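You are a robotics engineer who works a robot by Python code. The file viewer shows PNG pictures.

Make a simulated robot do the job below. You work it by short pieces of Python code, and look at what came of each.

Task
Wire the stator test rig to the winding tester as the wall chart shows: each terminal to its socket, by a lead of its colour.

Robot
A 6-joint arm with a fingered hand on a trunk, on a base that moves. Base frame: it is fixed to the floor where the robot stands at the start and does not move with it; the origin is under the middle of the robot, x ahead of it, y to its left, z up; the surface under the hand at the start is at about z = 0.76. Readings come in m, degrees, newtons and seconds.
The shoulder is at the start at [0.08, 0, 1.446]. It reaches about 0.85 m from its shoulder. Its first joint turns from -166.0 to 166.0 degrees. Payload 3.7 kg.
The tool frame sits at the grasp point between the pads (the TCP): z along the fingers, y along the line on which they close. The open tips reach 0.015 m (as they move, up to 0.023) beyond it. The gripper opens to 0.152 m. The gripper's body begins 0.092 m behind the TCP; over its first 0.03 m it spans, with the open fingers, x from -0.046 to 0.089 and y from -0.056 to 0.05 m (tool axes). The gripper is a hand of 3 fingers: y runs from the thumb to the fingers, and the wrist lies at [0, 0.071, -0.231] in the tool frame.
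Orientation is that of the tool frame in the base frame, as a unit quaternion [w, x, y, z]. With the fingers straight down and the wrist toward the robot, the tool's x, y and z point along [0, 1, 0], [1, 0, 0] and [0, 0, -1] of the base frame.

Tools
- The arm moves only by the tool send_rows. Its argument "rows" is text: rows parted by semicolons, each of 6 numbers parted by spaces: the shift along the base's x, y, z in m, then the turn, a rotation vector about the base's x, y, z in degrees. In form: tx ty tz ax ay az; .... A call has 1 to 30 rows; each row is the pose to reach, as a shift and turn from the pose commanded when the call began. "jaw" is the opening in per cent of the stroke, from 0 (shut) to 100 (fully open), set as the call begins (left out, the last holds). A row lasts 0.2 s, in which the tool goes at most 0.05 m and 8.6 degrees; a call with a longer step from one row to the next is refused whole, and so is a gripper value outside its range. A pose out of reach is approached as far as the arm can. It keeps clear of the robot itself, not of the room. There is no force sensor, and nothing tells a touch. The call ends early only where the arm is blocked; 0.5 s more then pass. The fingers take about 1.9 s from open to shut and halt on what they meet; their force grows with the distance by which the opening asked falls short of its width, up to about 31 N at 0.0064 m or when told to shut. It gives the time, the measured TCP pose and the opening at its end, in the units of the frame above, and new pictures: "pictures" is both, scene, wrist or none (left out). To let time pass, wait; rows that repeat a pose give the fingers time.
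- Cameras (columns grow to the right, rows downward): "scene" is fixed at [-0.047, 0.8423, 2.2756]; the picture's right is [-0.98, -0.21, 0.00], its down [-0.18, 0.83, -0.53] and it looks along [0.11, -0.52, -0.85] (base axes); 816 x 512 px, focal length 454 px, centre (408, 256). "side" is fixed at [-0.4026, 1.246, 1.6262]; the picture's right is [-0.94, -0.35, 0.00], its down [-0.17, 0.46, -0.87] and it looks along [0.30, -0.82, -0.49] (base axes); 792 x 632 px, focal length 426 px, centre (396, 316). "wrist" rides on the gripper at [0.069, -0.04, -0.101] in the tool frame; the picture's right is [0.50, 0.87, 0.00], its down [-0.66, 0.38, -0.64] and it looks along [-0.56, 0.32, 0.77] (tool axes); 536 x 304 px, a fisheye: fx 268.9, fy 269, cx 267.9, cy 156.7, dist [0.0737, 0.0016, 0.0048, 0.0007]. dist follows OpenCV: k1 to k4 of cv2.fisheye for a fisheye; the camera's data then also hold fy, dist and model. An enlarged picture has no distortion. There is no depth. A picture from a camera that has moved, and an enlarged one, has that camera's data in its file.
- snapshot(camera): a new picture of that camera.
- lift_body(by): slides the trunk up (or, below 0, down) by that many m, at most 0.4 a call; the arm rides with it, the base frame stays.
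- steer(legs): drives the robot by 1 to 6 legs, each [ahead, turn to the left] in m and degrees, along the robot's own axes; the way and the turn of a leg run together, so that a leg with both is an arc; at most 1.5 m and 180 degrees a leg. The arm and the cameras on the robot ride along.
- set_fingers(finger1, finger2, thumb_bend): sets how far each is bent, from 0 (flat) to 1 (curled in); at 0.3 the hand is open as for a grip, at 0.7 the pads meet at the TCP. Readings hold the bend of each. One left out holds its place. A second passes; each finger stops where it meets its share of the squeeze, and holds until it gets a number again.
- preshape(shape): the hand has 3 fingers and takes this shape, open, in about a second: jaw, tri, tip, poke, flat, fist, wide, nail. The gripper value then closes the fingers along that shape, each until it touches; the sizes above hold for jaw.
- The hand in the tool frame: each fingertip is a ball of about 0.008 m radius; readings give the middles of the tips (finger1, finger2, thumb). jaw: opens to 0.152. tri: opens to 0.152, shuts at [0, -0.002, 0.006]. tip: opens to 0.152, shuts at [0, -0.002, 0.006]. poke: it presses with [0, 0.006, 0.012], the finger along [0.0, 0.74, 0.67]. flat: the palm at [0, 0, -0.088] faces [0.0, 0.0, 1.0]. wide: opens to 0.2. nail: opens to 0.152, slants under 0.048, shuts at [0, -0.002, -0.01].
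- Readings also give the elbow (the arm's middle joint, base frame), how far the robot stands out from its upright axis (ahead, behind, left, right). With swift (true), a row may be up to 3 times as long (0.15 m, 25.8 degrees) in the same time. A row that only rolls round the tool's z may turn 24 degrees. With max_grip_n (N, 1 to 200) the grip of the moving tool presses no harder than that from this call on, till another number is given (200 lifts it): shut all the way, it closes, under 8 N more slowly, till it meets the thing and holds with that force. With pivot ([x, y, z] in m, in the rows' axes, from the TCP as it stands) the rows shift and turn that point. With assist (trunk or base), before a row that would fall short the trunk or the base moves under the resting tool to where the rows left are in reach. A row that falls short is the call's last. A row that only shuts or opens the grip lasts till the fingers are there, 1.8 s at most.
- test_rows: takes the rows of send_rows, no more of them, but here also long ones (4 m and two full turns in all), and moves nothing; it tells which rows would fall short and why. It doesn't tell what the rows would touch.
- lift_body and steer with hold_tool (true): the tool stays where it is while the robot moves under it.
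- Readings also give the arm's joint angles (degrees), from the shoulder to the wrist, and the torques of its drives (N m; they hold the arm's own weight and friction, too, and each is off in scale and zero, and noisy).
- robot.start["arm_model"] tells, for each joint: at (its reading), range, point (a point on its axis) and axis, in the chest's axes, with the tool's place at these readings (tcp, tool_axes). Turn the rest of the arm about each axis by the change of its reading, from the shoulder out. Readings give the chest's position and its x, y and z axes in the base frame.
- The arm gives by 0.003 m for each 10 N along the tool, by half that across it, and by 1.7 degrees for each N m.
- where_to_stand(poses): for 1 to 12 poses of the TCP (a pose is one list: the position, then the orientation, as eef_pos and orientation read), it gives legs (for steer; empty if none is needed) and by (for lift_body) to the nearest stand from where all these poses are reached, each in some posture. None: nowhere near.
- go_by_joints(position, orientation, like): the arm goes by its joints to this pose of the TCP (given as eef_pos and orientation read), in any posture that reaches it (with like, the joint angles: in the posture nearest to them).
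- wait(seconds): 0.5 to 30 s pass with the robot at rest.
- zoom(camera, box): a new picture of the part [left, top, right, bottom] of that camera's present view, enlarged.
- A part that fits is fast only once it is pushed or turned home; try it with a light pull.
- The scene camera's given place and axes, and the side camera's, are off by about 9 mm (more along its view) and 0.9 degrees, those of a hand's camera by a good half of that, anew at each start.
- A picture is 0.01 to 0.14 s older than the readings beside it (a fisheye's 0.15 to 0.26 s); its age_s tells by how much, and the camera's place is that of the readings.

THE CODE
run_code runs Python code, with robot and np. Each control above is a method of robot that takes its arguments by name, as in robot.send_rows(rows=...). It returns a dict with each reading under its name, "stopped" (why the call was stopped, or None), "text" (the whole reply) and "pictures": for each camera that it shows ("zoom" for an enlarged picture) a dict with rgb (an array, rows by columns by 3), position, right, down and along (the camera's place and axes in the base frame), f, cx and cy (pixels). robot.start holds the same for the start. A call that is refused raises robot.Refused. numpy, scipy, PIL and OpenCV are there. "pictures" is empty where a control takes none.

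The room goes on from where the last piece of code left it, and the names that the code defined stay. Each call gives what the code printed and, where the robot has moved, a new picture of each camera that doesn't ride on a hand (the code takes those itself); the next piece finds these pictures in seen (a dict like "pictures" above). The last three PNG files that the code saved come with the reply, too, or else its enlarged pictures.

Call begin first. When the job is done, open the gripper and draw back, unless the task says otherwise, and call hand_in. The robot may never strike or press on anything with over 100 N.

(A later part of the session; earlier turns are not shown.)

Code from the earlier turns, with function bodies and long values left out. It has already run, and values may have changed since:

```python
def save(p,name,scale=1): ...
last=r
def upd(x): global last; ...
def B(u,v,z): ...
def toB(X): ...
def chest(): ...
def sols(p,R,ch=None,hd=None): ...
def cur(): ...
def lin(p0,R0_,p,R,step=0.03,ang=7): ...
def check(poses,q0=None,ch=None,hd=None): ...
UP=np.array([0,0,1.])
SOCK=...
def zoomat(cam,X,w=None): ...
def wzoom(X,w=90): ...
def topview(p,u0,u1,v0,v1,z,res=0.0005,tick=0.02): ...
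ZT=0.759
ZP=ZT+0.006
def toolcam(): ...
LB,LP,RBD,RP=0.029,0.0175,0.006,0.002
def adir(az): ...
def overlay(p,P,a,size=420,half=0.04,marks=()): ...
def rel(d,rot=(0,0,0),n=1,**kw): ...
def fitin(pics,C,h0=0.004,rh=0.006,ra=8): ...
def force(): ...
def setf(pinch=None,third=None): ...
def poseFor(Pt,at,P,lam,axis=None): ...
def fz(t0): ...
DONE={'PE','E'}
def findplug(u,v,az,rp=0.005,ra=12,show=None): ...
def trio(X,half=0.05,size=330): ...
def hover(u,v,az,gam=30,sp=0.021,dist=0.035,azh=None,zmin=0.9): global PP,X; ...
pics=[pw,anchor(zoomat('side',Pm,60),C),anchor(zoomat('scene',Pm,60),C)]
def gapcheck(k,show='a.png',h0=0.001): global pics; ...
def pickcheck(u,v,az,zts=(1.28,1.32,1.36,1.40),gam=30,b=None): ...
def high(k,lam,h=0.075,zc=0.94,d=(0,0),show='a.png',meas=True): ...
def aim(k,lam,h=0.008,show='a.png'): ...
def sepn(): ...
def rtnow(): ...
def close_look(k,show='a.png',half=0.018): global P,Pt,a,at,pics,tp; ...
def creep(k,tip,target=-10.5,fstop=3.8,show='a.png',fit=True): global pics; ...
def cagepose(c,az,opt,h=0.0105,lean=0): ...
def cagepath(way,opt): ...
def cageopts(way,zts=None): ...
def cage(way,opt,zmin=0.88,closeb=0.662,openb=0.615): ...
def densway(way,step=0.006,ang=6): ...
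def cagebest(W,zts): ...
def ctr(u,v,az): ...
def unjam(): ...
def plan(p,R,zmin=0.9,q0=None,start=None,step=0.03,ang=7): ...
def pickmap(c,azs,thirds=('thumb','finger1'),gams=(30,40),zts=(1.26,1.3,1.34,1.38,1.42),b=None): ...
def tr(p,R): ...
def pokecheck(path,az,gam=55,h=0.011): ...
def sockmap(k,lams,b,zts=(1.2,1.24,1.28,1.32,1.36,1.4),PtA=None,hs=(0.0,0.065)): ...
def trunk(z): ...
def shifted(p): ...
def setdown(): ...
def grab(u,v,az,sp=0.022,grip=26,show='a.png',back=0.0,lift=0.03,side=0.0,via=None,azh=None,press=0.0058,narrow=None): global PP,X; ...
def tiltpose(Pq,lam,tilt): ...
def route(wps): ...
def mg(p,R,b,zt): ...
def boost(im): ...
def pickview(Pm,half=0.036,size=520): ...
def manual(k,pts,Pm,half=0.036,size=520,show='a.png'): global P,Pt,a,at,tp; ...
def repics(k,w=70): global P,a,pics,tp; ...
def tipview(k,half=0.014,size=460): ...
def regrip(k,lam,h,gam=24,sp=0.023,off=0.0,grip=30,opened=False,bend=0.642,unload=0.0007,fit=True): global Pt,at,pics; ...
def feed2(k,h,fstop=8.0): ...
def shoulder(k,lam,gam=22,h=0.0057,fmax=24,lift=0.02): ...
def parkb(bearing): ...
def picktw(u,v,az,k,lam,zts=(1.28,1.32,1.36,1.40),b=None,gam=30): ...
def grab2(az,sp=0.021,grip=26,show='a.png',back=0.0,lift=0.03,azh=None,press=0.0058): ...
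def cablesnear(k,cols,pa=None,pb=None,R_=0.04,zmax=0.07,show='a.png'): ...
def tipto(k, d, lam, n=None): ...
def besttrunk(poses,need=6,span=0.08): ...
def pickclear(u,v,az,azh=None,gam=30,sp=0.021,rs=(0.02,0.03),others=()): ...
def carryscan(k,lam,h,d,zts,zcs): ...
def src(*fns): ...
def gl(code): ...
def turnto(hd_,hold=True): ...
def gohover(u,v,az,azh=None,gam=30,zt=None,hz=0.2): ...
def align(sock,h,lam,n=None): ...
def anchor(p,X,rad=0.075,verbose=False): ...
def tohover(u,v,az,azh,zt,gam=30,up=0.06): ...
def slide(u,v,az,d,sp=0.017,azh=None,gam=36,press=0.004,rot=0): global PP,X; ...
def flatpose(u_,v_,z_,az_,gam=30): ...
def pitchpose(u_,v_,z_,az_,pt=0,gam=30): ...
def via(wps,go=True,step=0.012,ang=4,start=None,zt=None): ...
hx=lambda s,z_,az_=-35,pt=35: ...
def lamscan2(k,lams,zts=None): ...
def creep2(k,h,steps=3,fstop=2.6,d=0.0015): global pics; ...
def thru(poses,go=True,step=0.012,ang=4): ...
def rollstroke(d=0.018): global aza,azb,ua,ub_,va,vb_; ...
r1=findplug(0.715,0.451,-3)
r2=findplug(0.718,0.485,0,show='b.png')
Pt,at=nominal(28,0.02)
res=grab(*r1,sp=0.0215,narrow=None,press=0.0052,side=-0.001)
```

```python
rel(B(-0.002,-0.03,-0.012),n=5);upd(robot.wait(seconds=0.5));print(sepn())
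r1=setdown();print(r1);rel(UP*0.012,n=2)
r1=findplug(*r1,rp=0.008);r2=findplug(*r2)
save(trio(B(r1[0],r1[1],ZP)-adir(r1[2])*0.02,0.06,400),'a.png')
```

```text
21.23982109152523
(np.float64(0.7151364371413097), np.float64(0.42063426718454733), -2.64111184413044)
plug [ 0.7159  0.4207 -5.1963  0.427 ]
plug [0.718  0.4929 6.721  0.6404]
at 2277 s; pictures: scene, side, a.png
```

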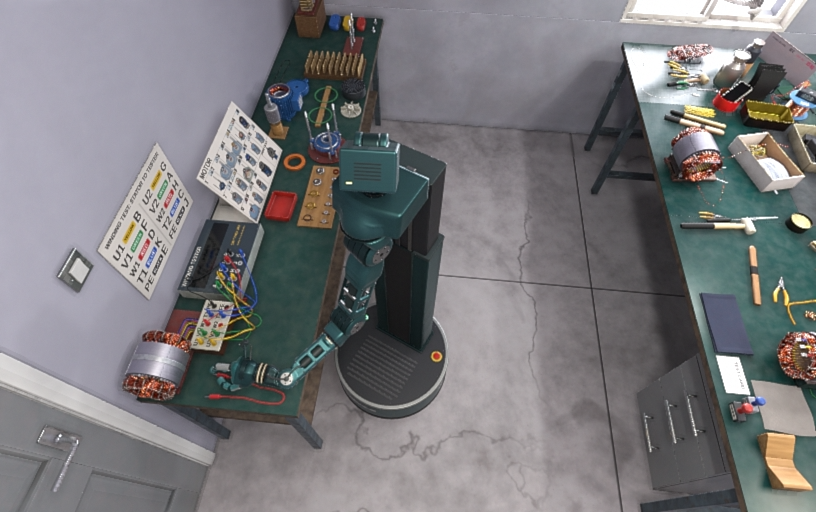

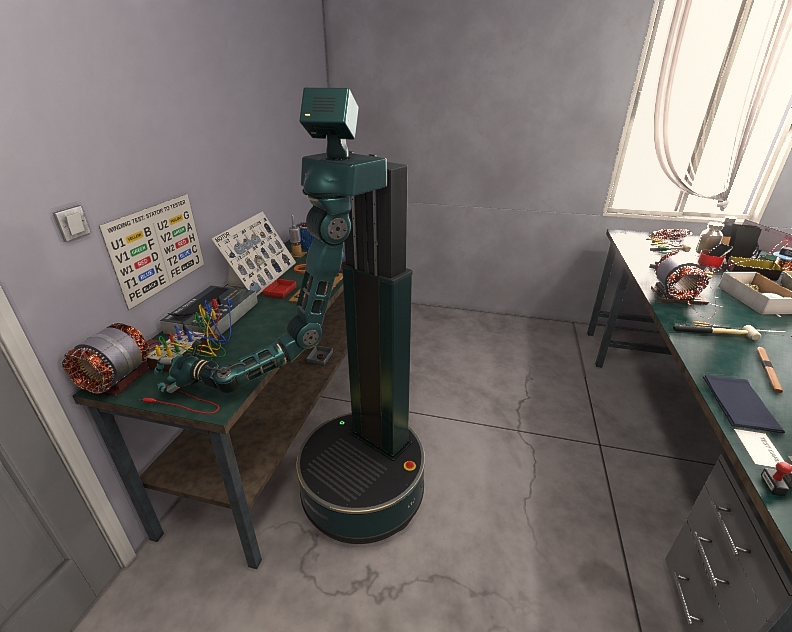

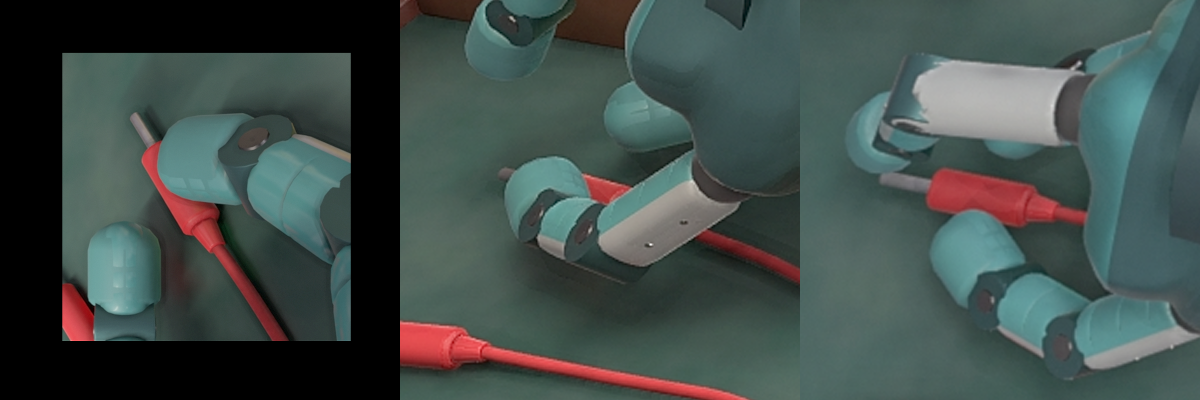

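```python
setf(0.56,0.56);setf(0.644,0.6)
hover(*r1,30,zmin=0.78)
res=grab(*r1,sp=0.0215,narrow=0.648,press=0.0052,side=0.0);print(res)
```

```text
hover q [16.2, 14.1, 0.0, 69.4, -106.9, -56.3, -75.4]
wrist fit [ 0.7133  0.4206 -5.2364  0.632 ]
wrist fit [ 0.7161  0.4217 -5.0684  0.6605]
wrist fit [ 0.7164  0.4223 -5.0373  0.6907]
at [-0.3  0.1  0.3]
down [ 0.8  0.4 -0.6] [0.65, 0.65] sep 32.0 F 10.3
closed [ 2.3  1.1 -0.4] [0.66, 0.66] sep 24.2 F 7.5
again [ 3.6 -0.4 -0.3] [0.67, 0.67] sep 22.2 F 4.3
up [2.6 1.3 8.9] [0.67, 0.67] sep 22.2 F -0.1
[[0.0112, 0.006, 0.0068], [-0.011, 0.0064, 0.0072], [0.0001, -0.027, 0.0062]]
inhand sc 0.49 gamma 31.2 yaw 0.6 sp 18.8 off 3.7 side 0.5
3.7200321835521355
at 2297 s; pictures: scene, side, a.png
```

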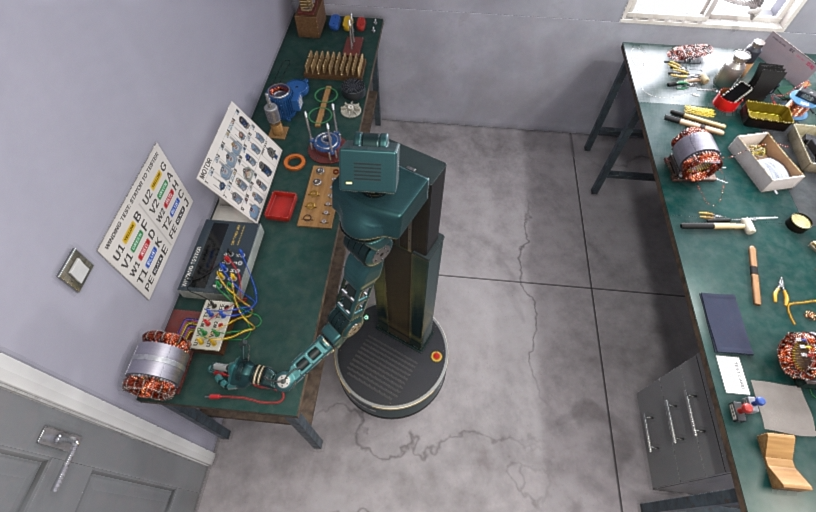

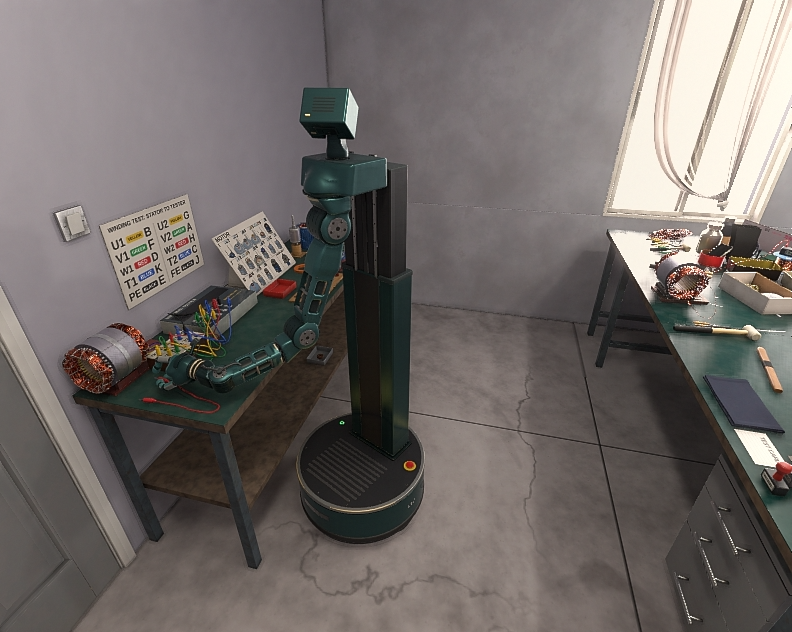

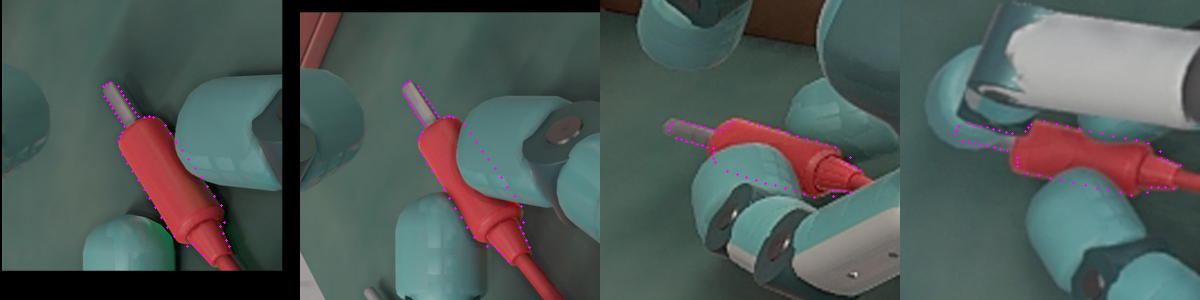

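```python
setf(None,0.64)
lamscan2('W2',[215,220,225,230,235],[1.36,1.38,1.40,1.42])
print(toB(cur()[0]),chest())
for z in (1.38,1.41):
    p0,R0_=cur();ch,hd=chest();dz=z-ch[2]
    p,R=poseFor(Pt,at,SOCK['W2']+UP*(LP+0.05),226)
    q0=[q for q in sols(p0+UP*dz,R0_,ch+UP*dz,hd) if q[5]<0][0]
    cc=lin(p0+UP*dz,R0_,p,R,0.012,4);print(z,check(cc,q0,ch+UP*dz,hd),toB(p),toB(p0+UP*dz))
```

```text
215 (3.8, 'T2') (5.0, 'T2') [[12, 9], [17, 13], [22, 18], [26, 23]]
220 (4.9, 'T2') (6.9, 'V2') [[13, 10], [18, 14], [23, 19], [24, 24]]
225 (6.2, 'T2') (7.5, 'rig') [[14, 11], [19, 15], [24, 20], [22, 26]]
230 (5.7, 'T2') (5.9, 'T2') [[16, 12], [20, 17], [26, 22], [19, 26]]
235 (3.1, 'T2') (3.2, 'T2') [[17, 14], [22, 18], [25, 23], [16, 23]]
[0.6955 0.4232 0.8042] (array([0.1684, 0.1086, 1.2509]), 71.54874462799363)
1.38 {'ok': np.True_, 'margin': np.float64(7.1), 'clear': (0.13747577445258316, 'tester', 0), 'jump': 3, 'q': array([  59. ,   33.3,    0. ,   68.2,   -6.3, -107.9,  -41. ])} [0.7334 0.2541 0.8982] [0.6955 0.4232 0.9333]
1.41 {'ok': np.True_, 'margin': np.float64(13.4), 'clear': (0.13746722752296092, 'tester', 0), 'jump': 3, 'q': array([  59. ,   33.3,    0. ,   61.8,   -6.1, -101.4,  -40.3])} [0.7334 0.2541 0.8982] [0.6955 0.4232 0.9633]
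at 2298 s; pictures: scene, side
```

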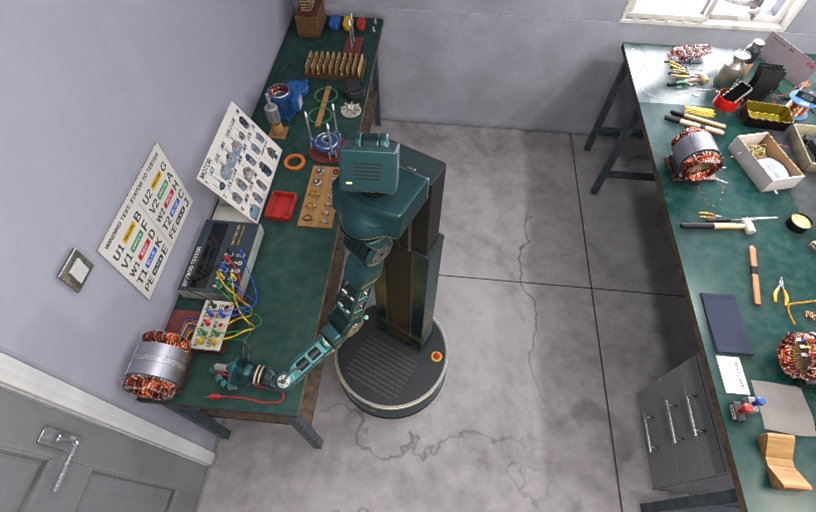

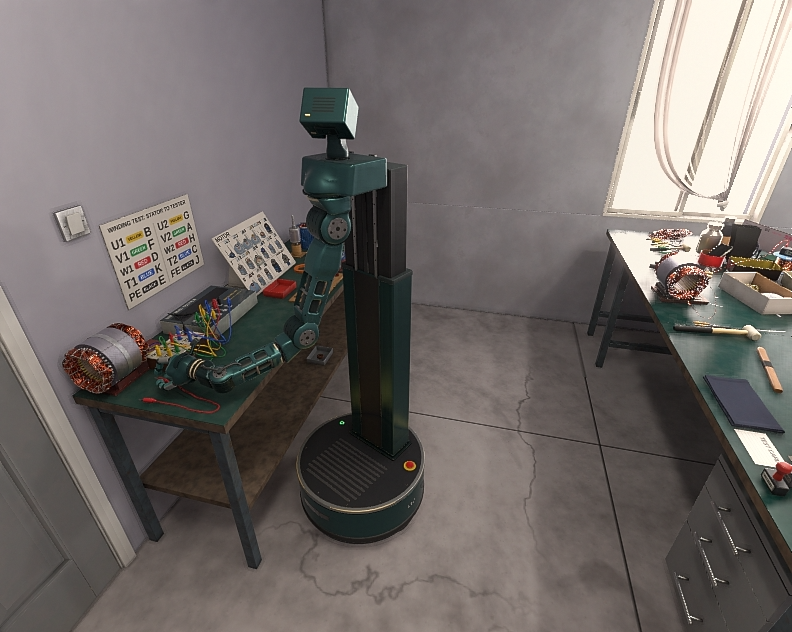

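```python
upd(robot.lift_body(by=0.15));upd(robot.wait(seconds=0.5));print(sepn(),last['bend'])
high('W2',226,h=0.05,zc=0.93)
```

```text
22.20720603768065 [0.67, 0.67, 0.64]
carry twist 96 {'ok': np.True_, 'margin': np.float64(4.6), 'clear': (0.13747032350206187, 'tester', 0), 'jump': 3, 'q': array([  59.1,   33. ,    0. ,   64.6,   -6.2, -103.9,  -40.7])}
path clear (28.3, 'T2')
[0.67, 0.67, 0.64] [59.1, 33.0, 0.0, 64.9, -6.1, -104.2, -40.6]
W2 tip [ 1.2 -1.8 48.9] tilt [-0.1 -1.8] sc 0.40 moved 2.6mm 1.9deg [2, 3, 5] [0.67, 0.67, 0.64]
gamma 32.6 yaw -0.8 sp 21.0 off 4.0 side -0.1
at 2311 s; pictures: scene, side, a.png
```

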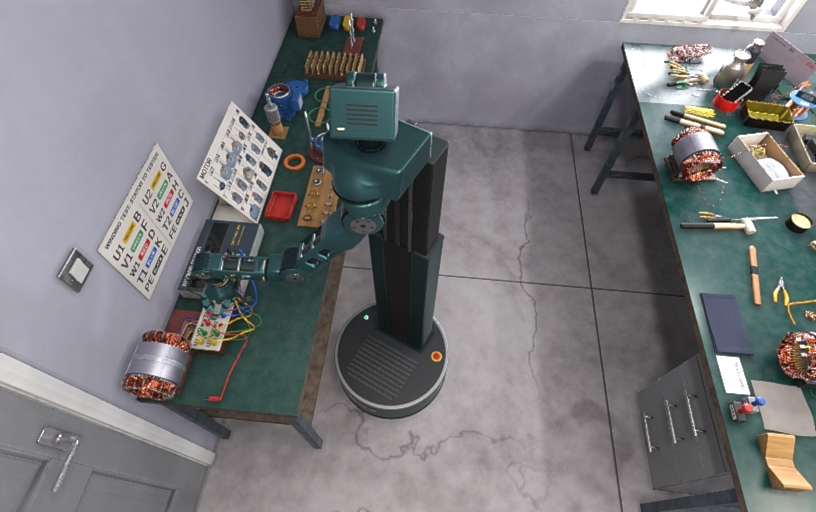

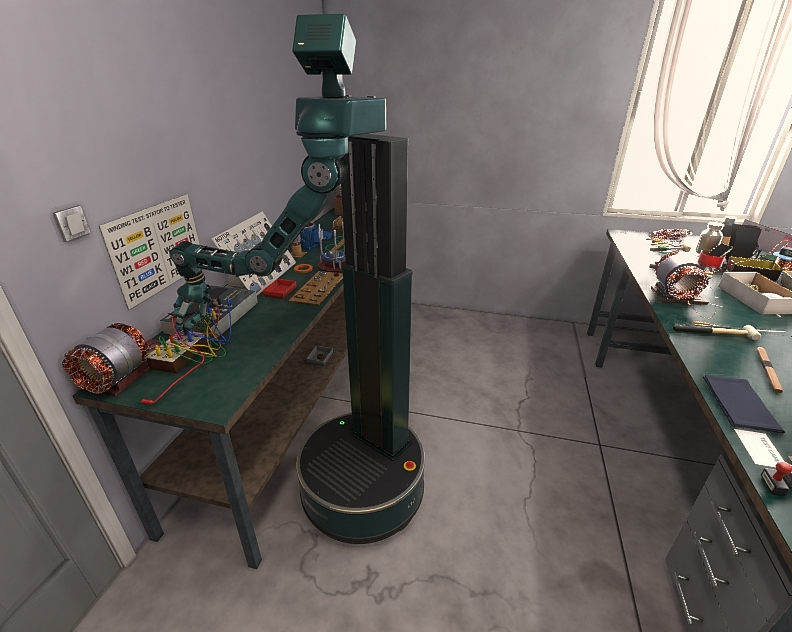

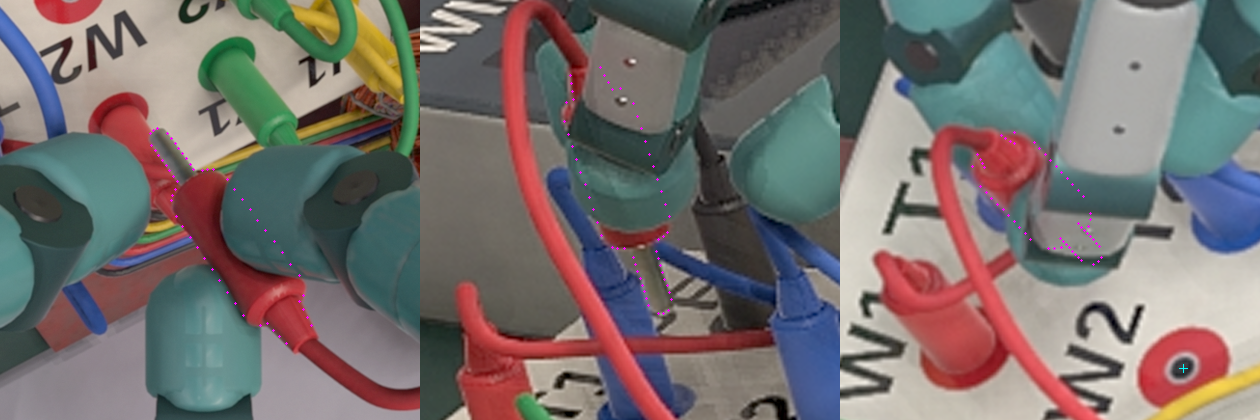

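```python
tipto('W2',(1,-2,22),226)
tip=aim('W2',226,h=0.007)
```

```text
tipto (1, -2, 22) (10.2, 'T2')
W2 tip [0.4 0.6 9.1] tilt [-0.3  0.3] sc 0.40 moved 1.7mm 0.4deg [2, 1, 3] [0.67, 0.67, 0.64]
at 2314 s; pictures: scene, side, a.png
```

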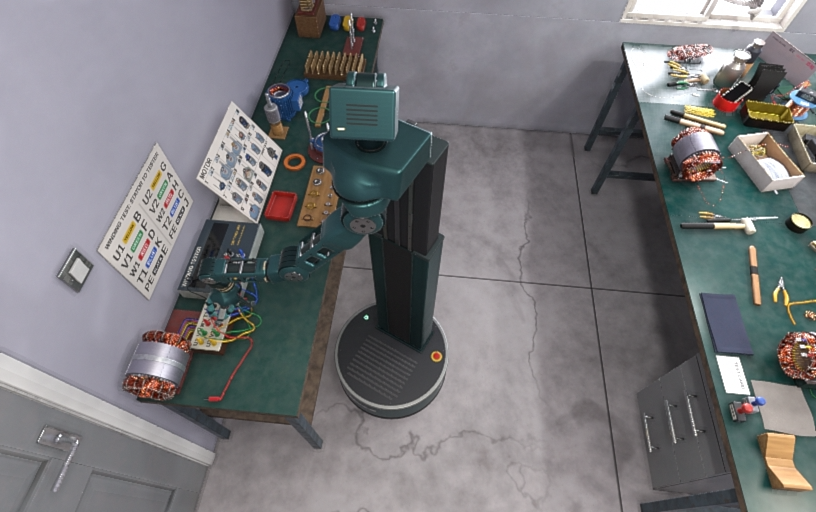

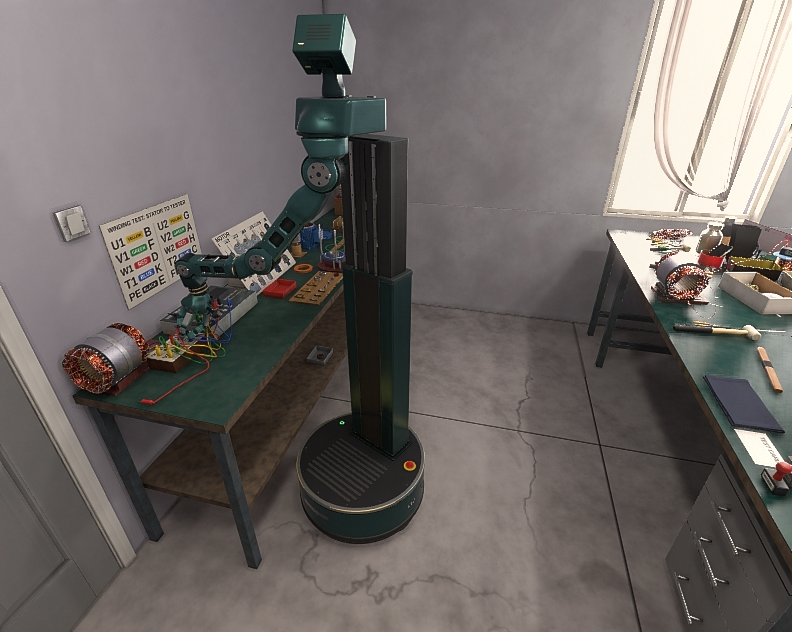

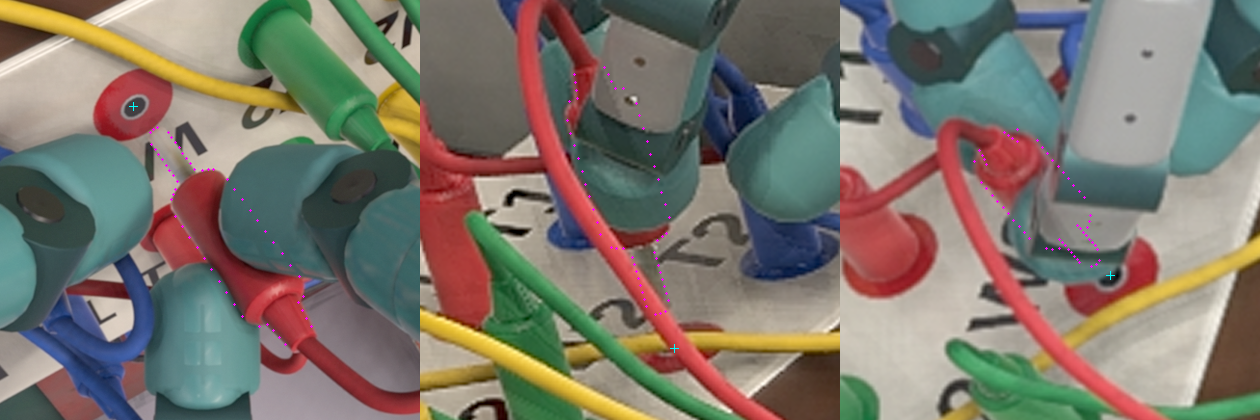

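```python
rel(-B(tip[0],tip[1],tip[2]-3.2)*0.001,n=2)
tip=close_look('W2')
```

```text
W2 close tip [0.1 0.4 3.1] tilt [-1.5  0.1] sc 0.34
at 2315 s; pictures: scene, side, a.png
```

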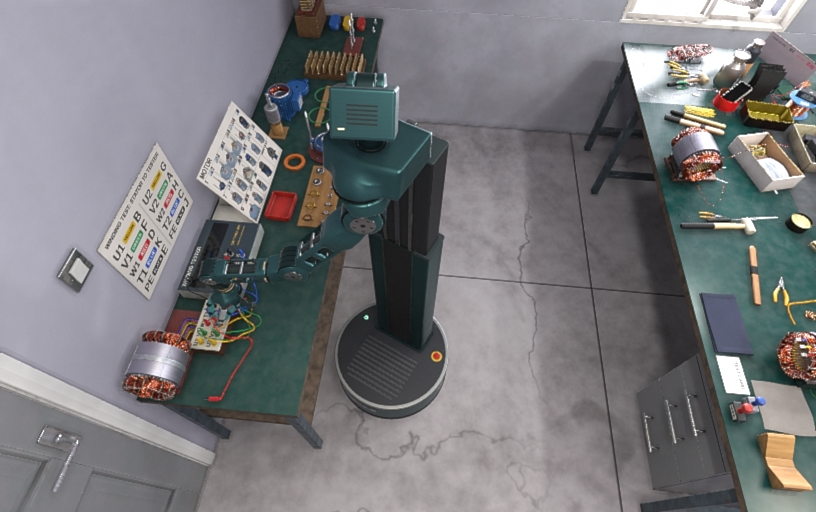

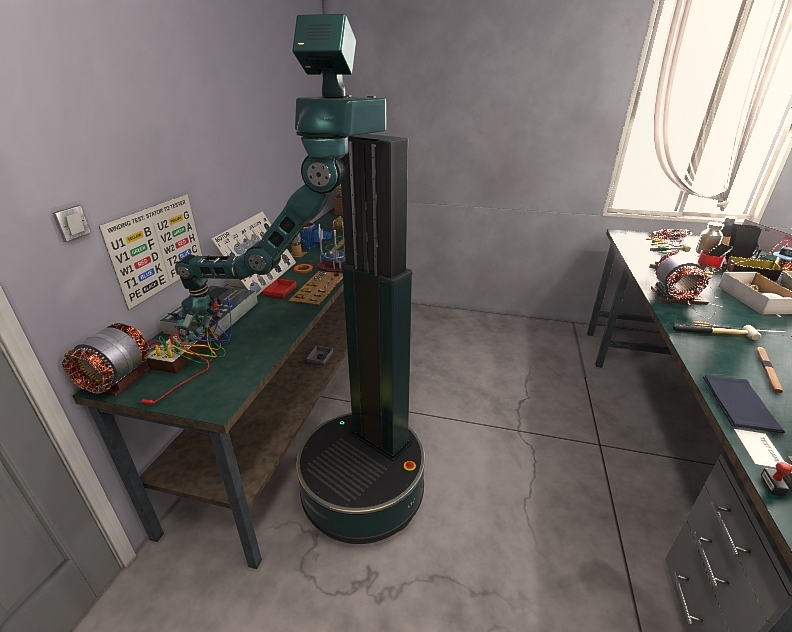

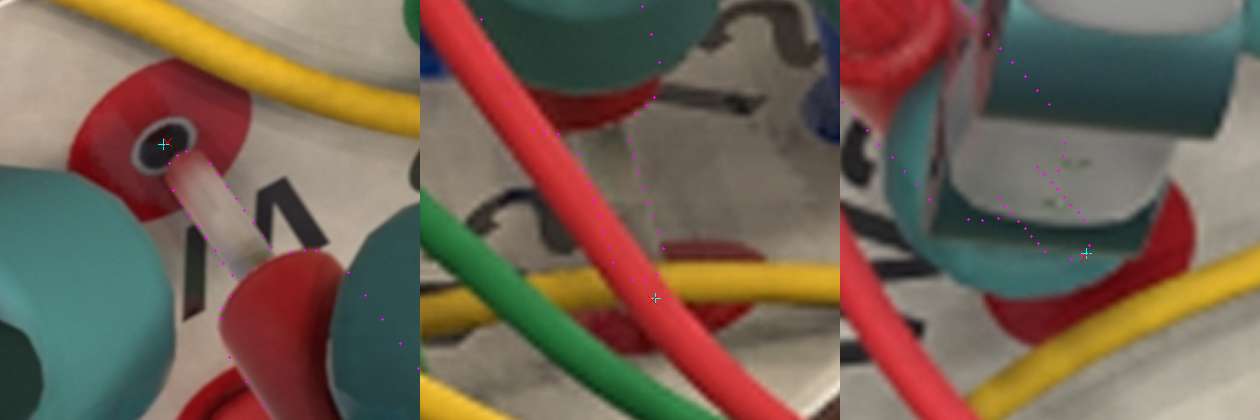

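```python
h=creep('W2',tip,target=-6.5,fstop=3.0);print(h,sepn())
```

```text
creep ['-0.7/-0.7N/22.2', '-1.9/-0.9N/22.2', '-3.4/1.0N/22.2', '-4.8/3.5N/22.2']
gap 10.5 [-8.9 -1. ] 0.32
0.010511681888607126 22.20720603768065
at 2319 s; pictures: scene, side, a.png
```

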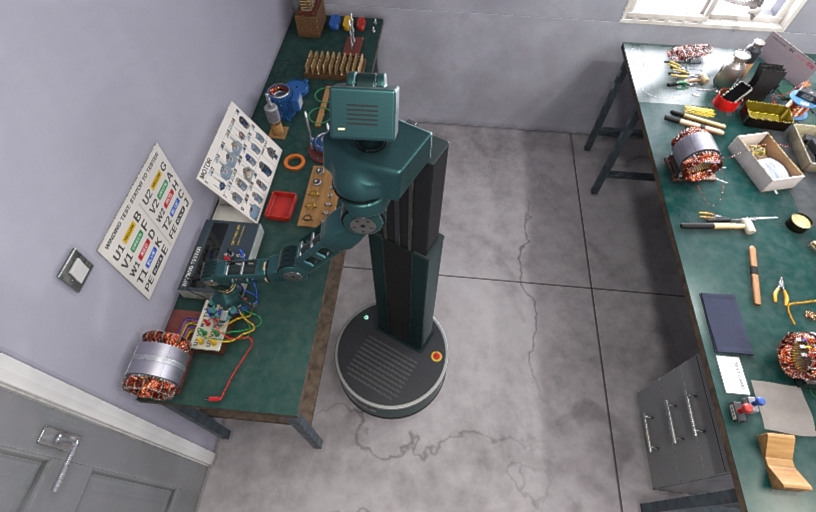

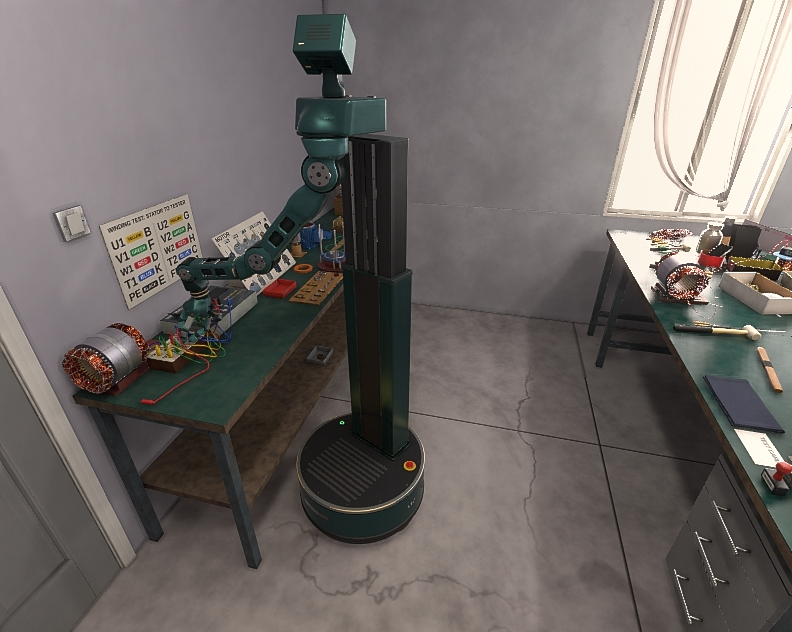

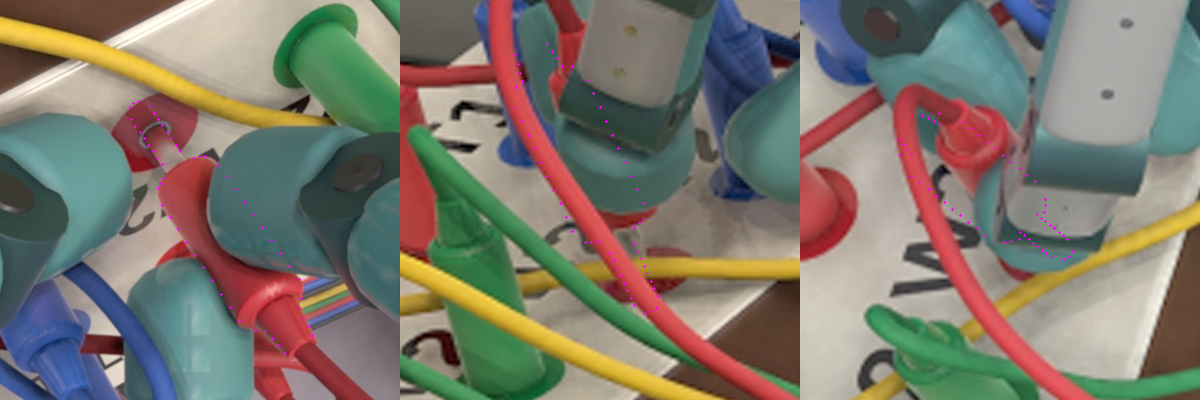

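```python
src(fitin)
h2,t,sc,_=fitin(pics,SOCK['W2'],0.013,0.004,2);print(h2,t,sc)
t0=force()[1];z0=np.mean([toolcam()[0][2],cur()[0][2]])
rel([0,0,-0.0015],n=1);upd(robot.wait(seconds=0.5));print((np.mean([toolcam()[0][2],cur()[0][2]])-z0)*1000,fz(t0),sepn())
C=SOCK['W2'];Pm=C+UP*0.02;pics=[anchor(p,C) for p in [wzoom(Pm,150),zoomat('side',Pm,60),zoomat('scene',Pm,60)]]
h,t,sc,(P_,a_)=fitin(pics,C,0.012,0.004,2);print(h,t,sc)
save(np.hstack([overlay(p,P_,a_,460,0.03) for p in pics]),'a.png')
```

```text
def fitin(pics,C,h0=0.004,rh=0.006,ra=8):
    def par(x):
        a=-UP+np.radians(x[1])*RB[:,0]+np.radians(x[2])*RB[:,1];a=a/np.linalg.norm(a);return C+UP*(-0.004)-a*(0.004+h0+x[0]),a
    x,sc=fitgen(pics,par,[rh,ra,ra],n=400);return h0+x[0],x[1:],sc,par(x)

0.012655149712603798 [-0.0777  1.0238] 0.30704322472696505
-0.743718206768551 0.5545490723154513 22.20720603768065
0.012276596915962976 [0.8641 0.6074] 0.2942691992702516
at 2320 s; pictures: scene, side, a.png
```

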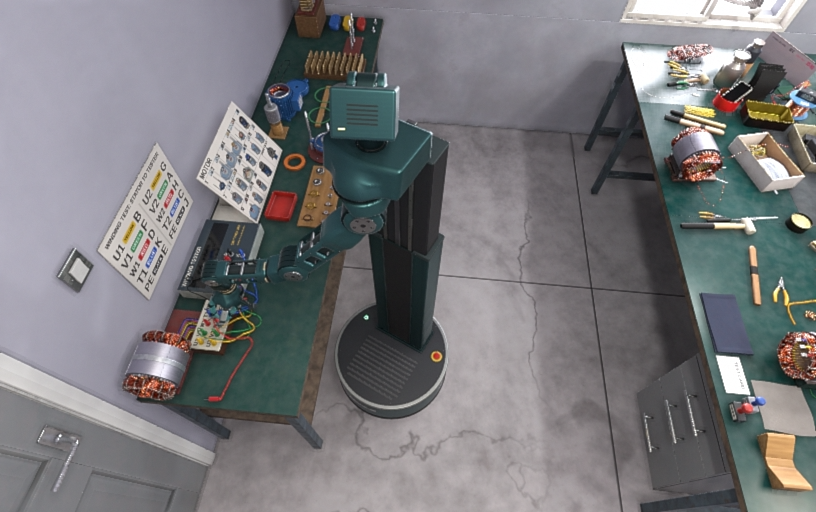

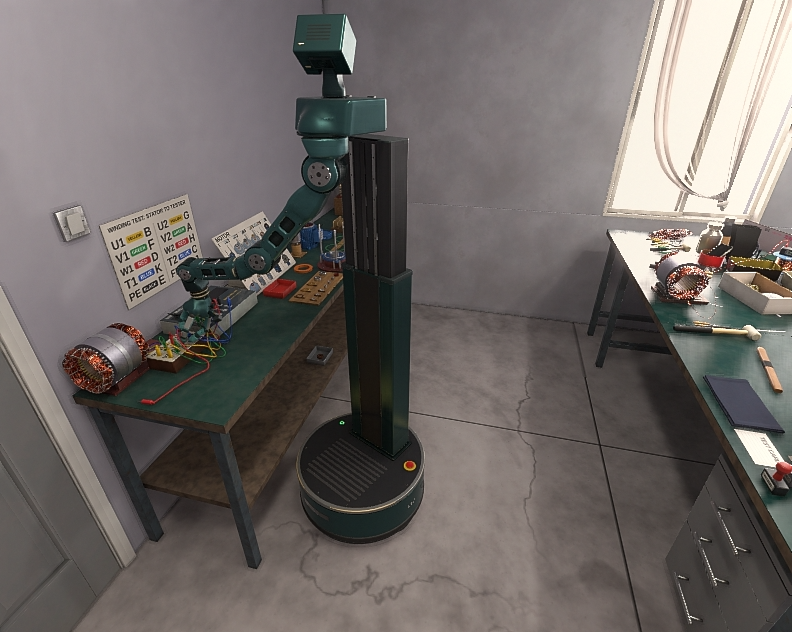

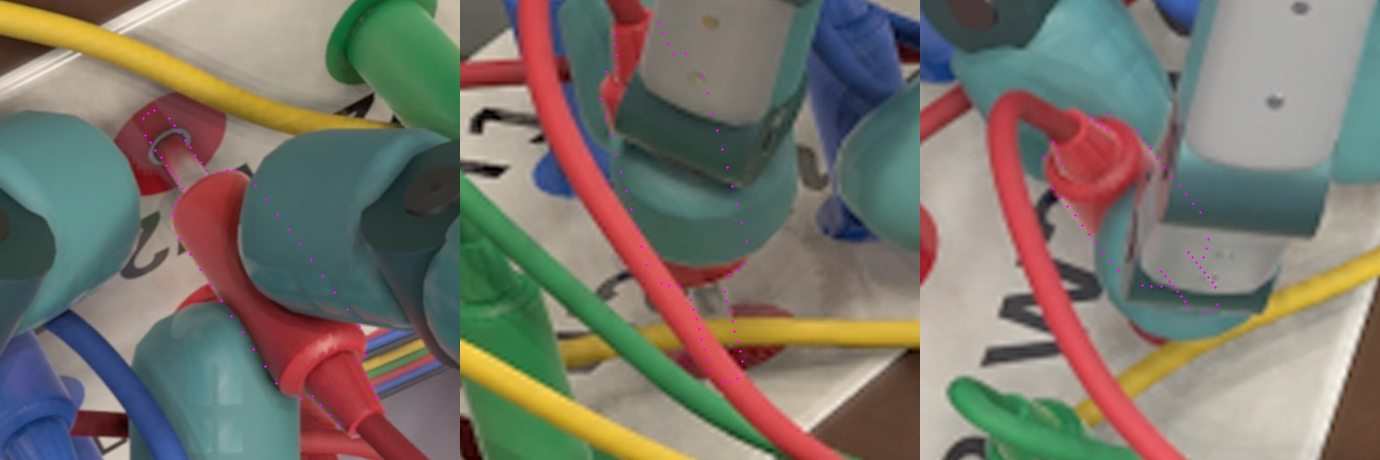

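```python
h=regrip('W2',226,h,gam=26,sp=0.022,fit=False); print(h, sepn())
```

```text
trunk 1.383 [60.0, 33.2, 0.0, 55.7, -4.3, -95.0, -41.4]
clear (6.2, 'V2') (4.7, 'rig') 16.1
goanch [ 1.   0.1 -0.6] 1
[0.67, 0.67, 0.65] sep 22.1
0.012276596915962976 22.123968902527416
at 2328 s; pictures: scene, side, b.png
```

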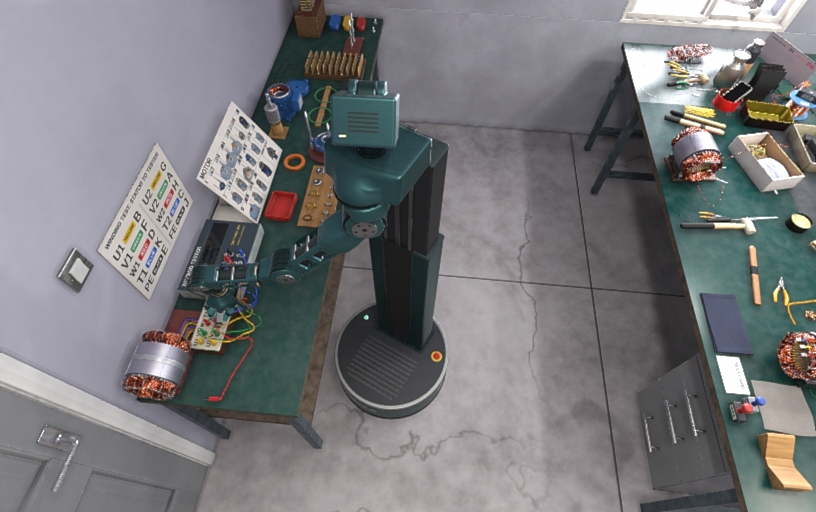

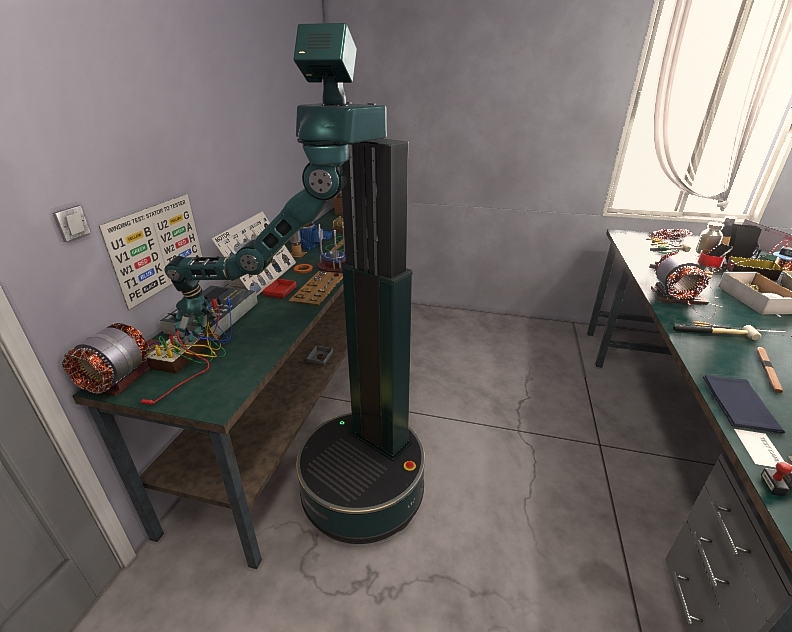

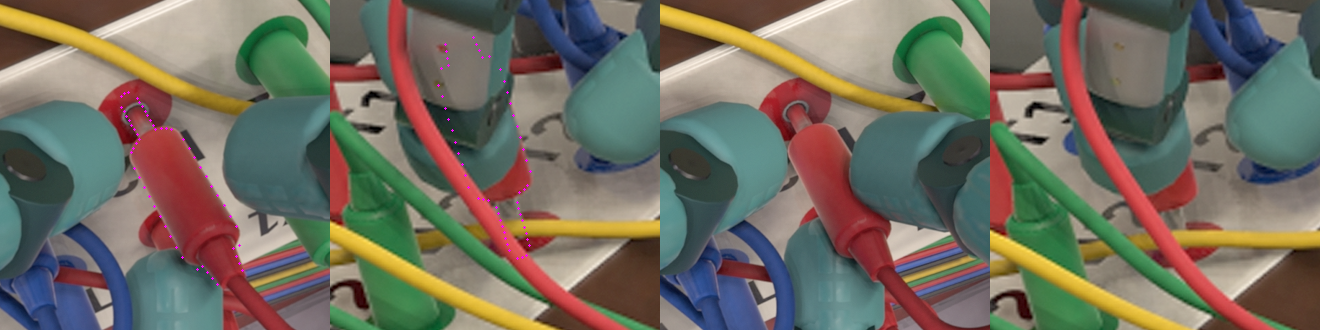

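```python
h=feed2('W2',h); print(h); h=gapcheck('W2',h0=h); print(h,sepn())
```

```text
feed ['-2.6/-0.4N/22.1', '-4.8/-0.0N/22.1', '-6.1/1.9N/22.1', '-7.1/6.2N/22.1', '-8.5/9.1N/22.1']
0.0037601740446952282
W2 gap 5.3 [-0.3  1.3] 0.26
0.005319302120986231 22.123968902527416
at 2333 s; pictures: scene, side, a.png
```

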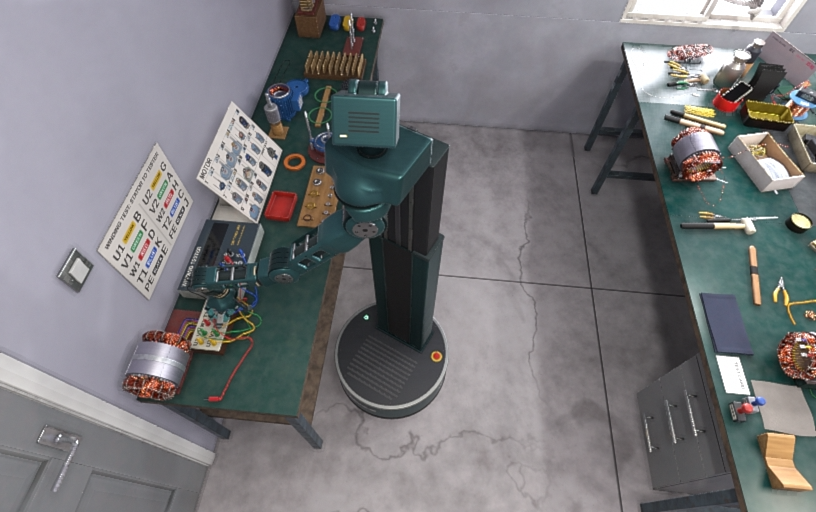

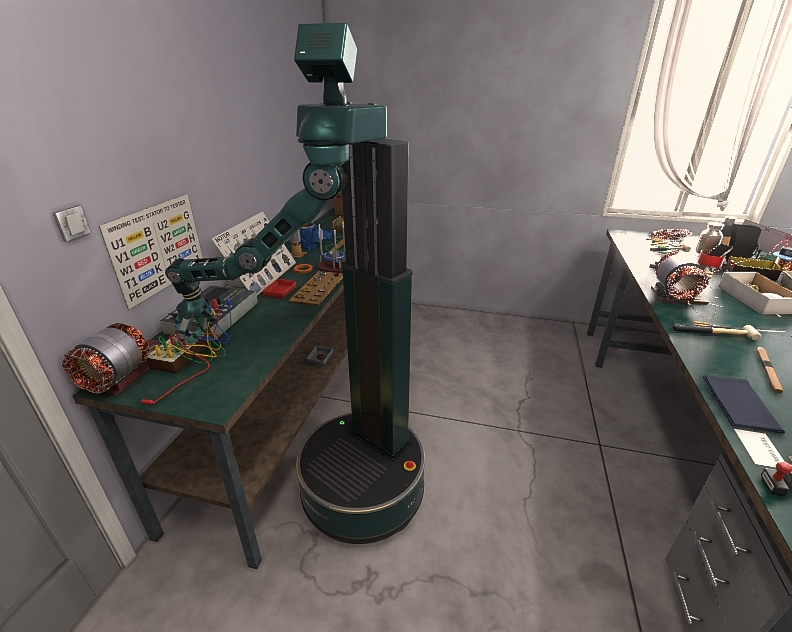

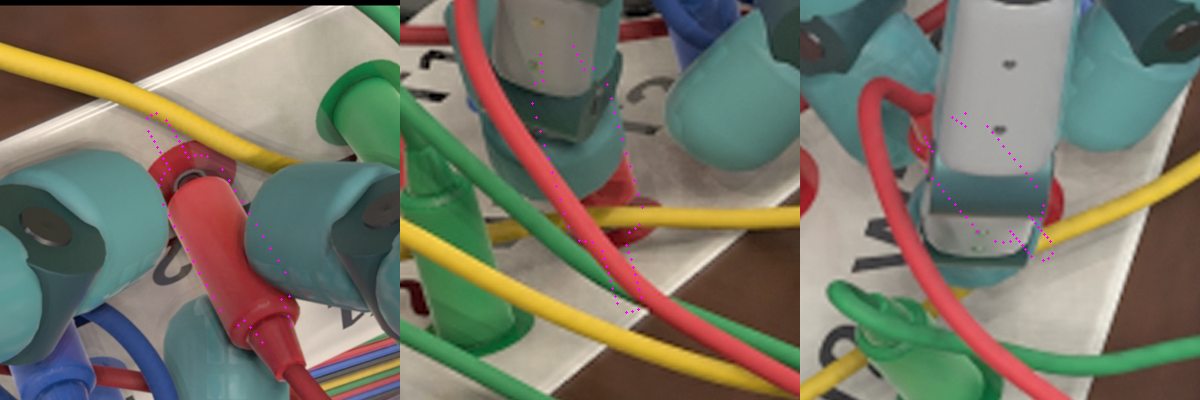

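```python
g=shoulder('W2',226); print(g)
```

```text
clear (6.8, 'V2') (8.1, 'T2') 7.6
goanch [-1.4 -1.7 -0.2] 0
[0.7, 0.7, 0.65] sep 13.0
3:7N/-0.5/0.4/13.0 6:10N/-2.2/1.4/15.2 9:12N/-3.7/2.1/13.1 12:16N/-5.0/2.5/14.6 15:20N/-5.2/2.0/14.6 18:26N/-5.6/2.7/14.6 21:35N/-6.1/2.9/14.6
drop 4.4, unloaded F 7.5 z -5.0 [[0.0073, 0.0038, 0.0058], [-0.0072, 0.0048, 0.0073], [-0.0003, -0.02, 0.007]]
W2 gap 0.6 [-0.   0.7] 0.32
0.000611875784474625
at 2351 s; pictures: scene, side, b.png, a.png
```

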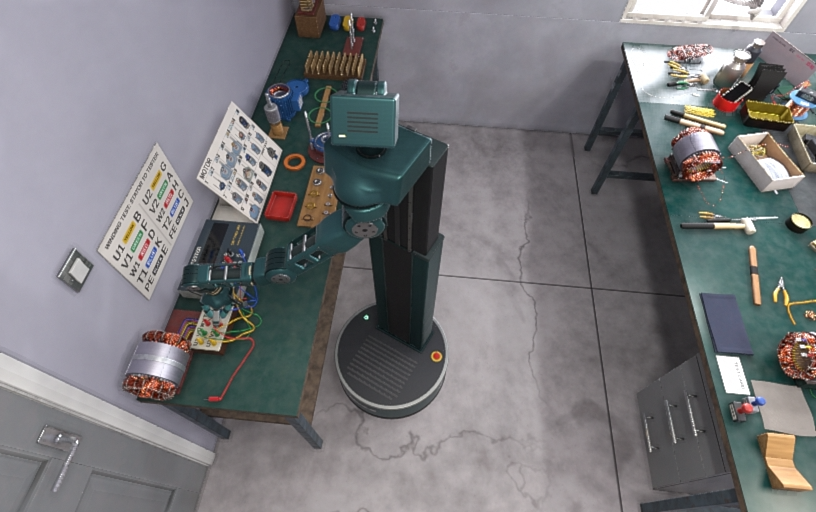

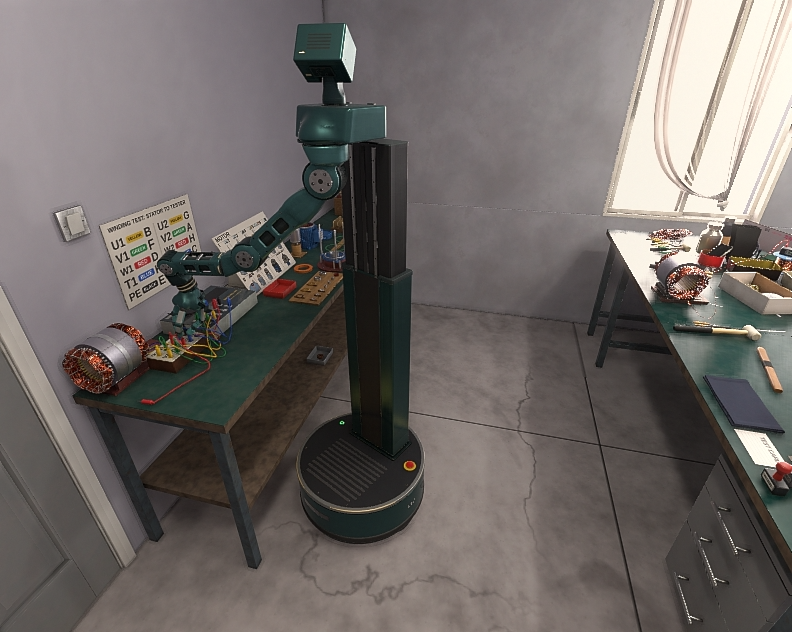

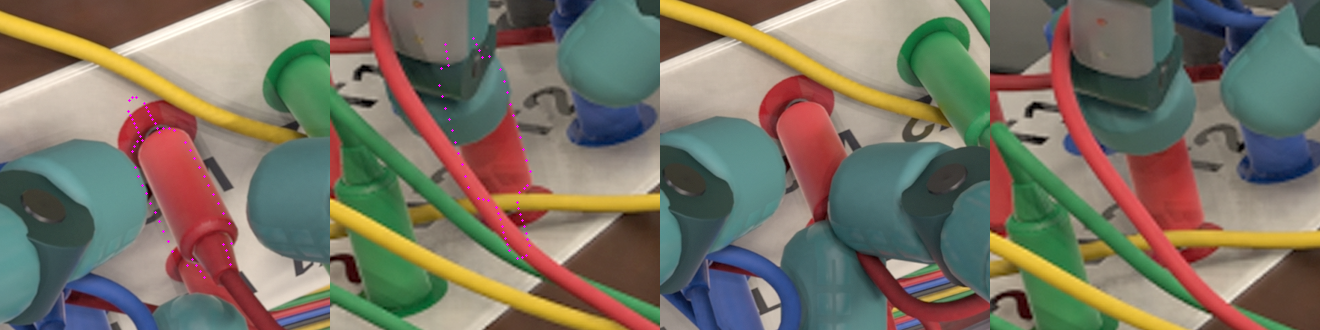

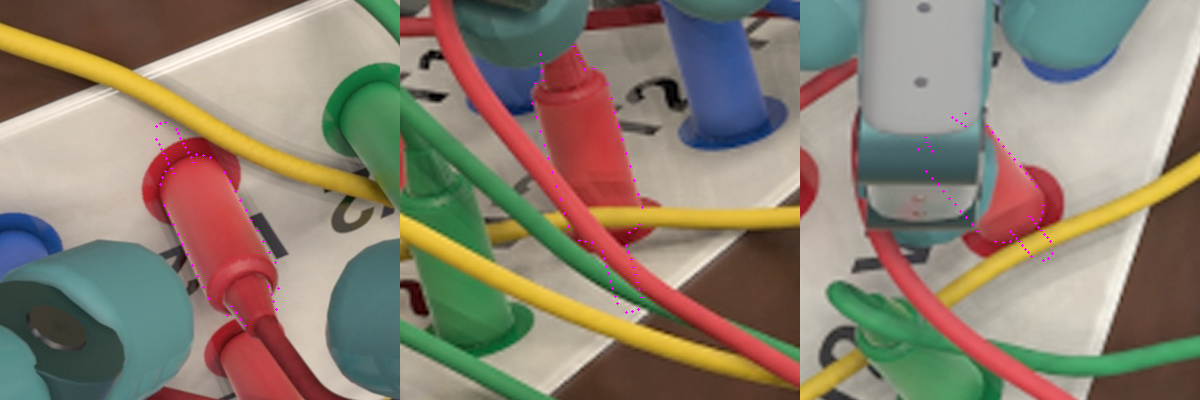

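```python
DONE.add('W2')
upd(robot.lift_body(by=0.06));upd(robot.wait(seconds=0.5))
parkb(-10)
pa=zoomat('side',B(0.66,0.38,ZT),220);pb=zoomat('scene',B(0.66,0.38,ZT),220)
save(np.hstack([topview(p,0.55,0.86,0.14,0.56,ZP,0.0006) for p in (pa,pb)]),'a.png')
cablesnear('H',['red','blue','yellow'],show='b.png')
```

```text
H red nearest [ 0.  0. 24.] n 14195
H blue nearest [23. 17. 37.] n 17695
H yellow nearest [ 9. 18.  6.] n 1653
at 2355 s; pictures: scene, side, a.png, b.png
```

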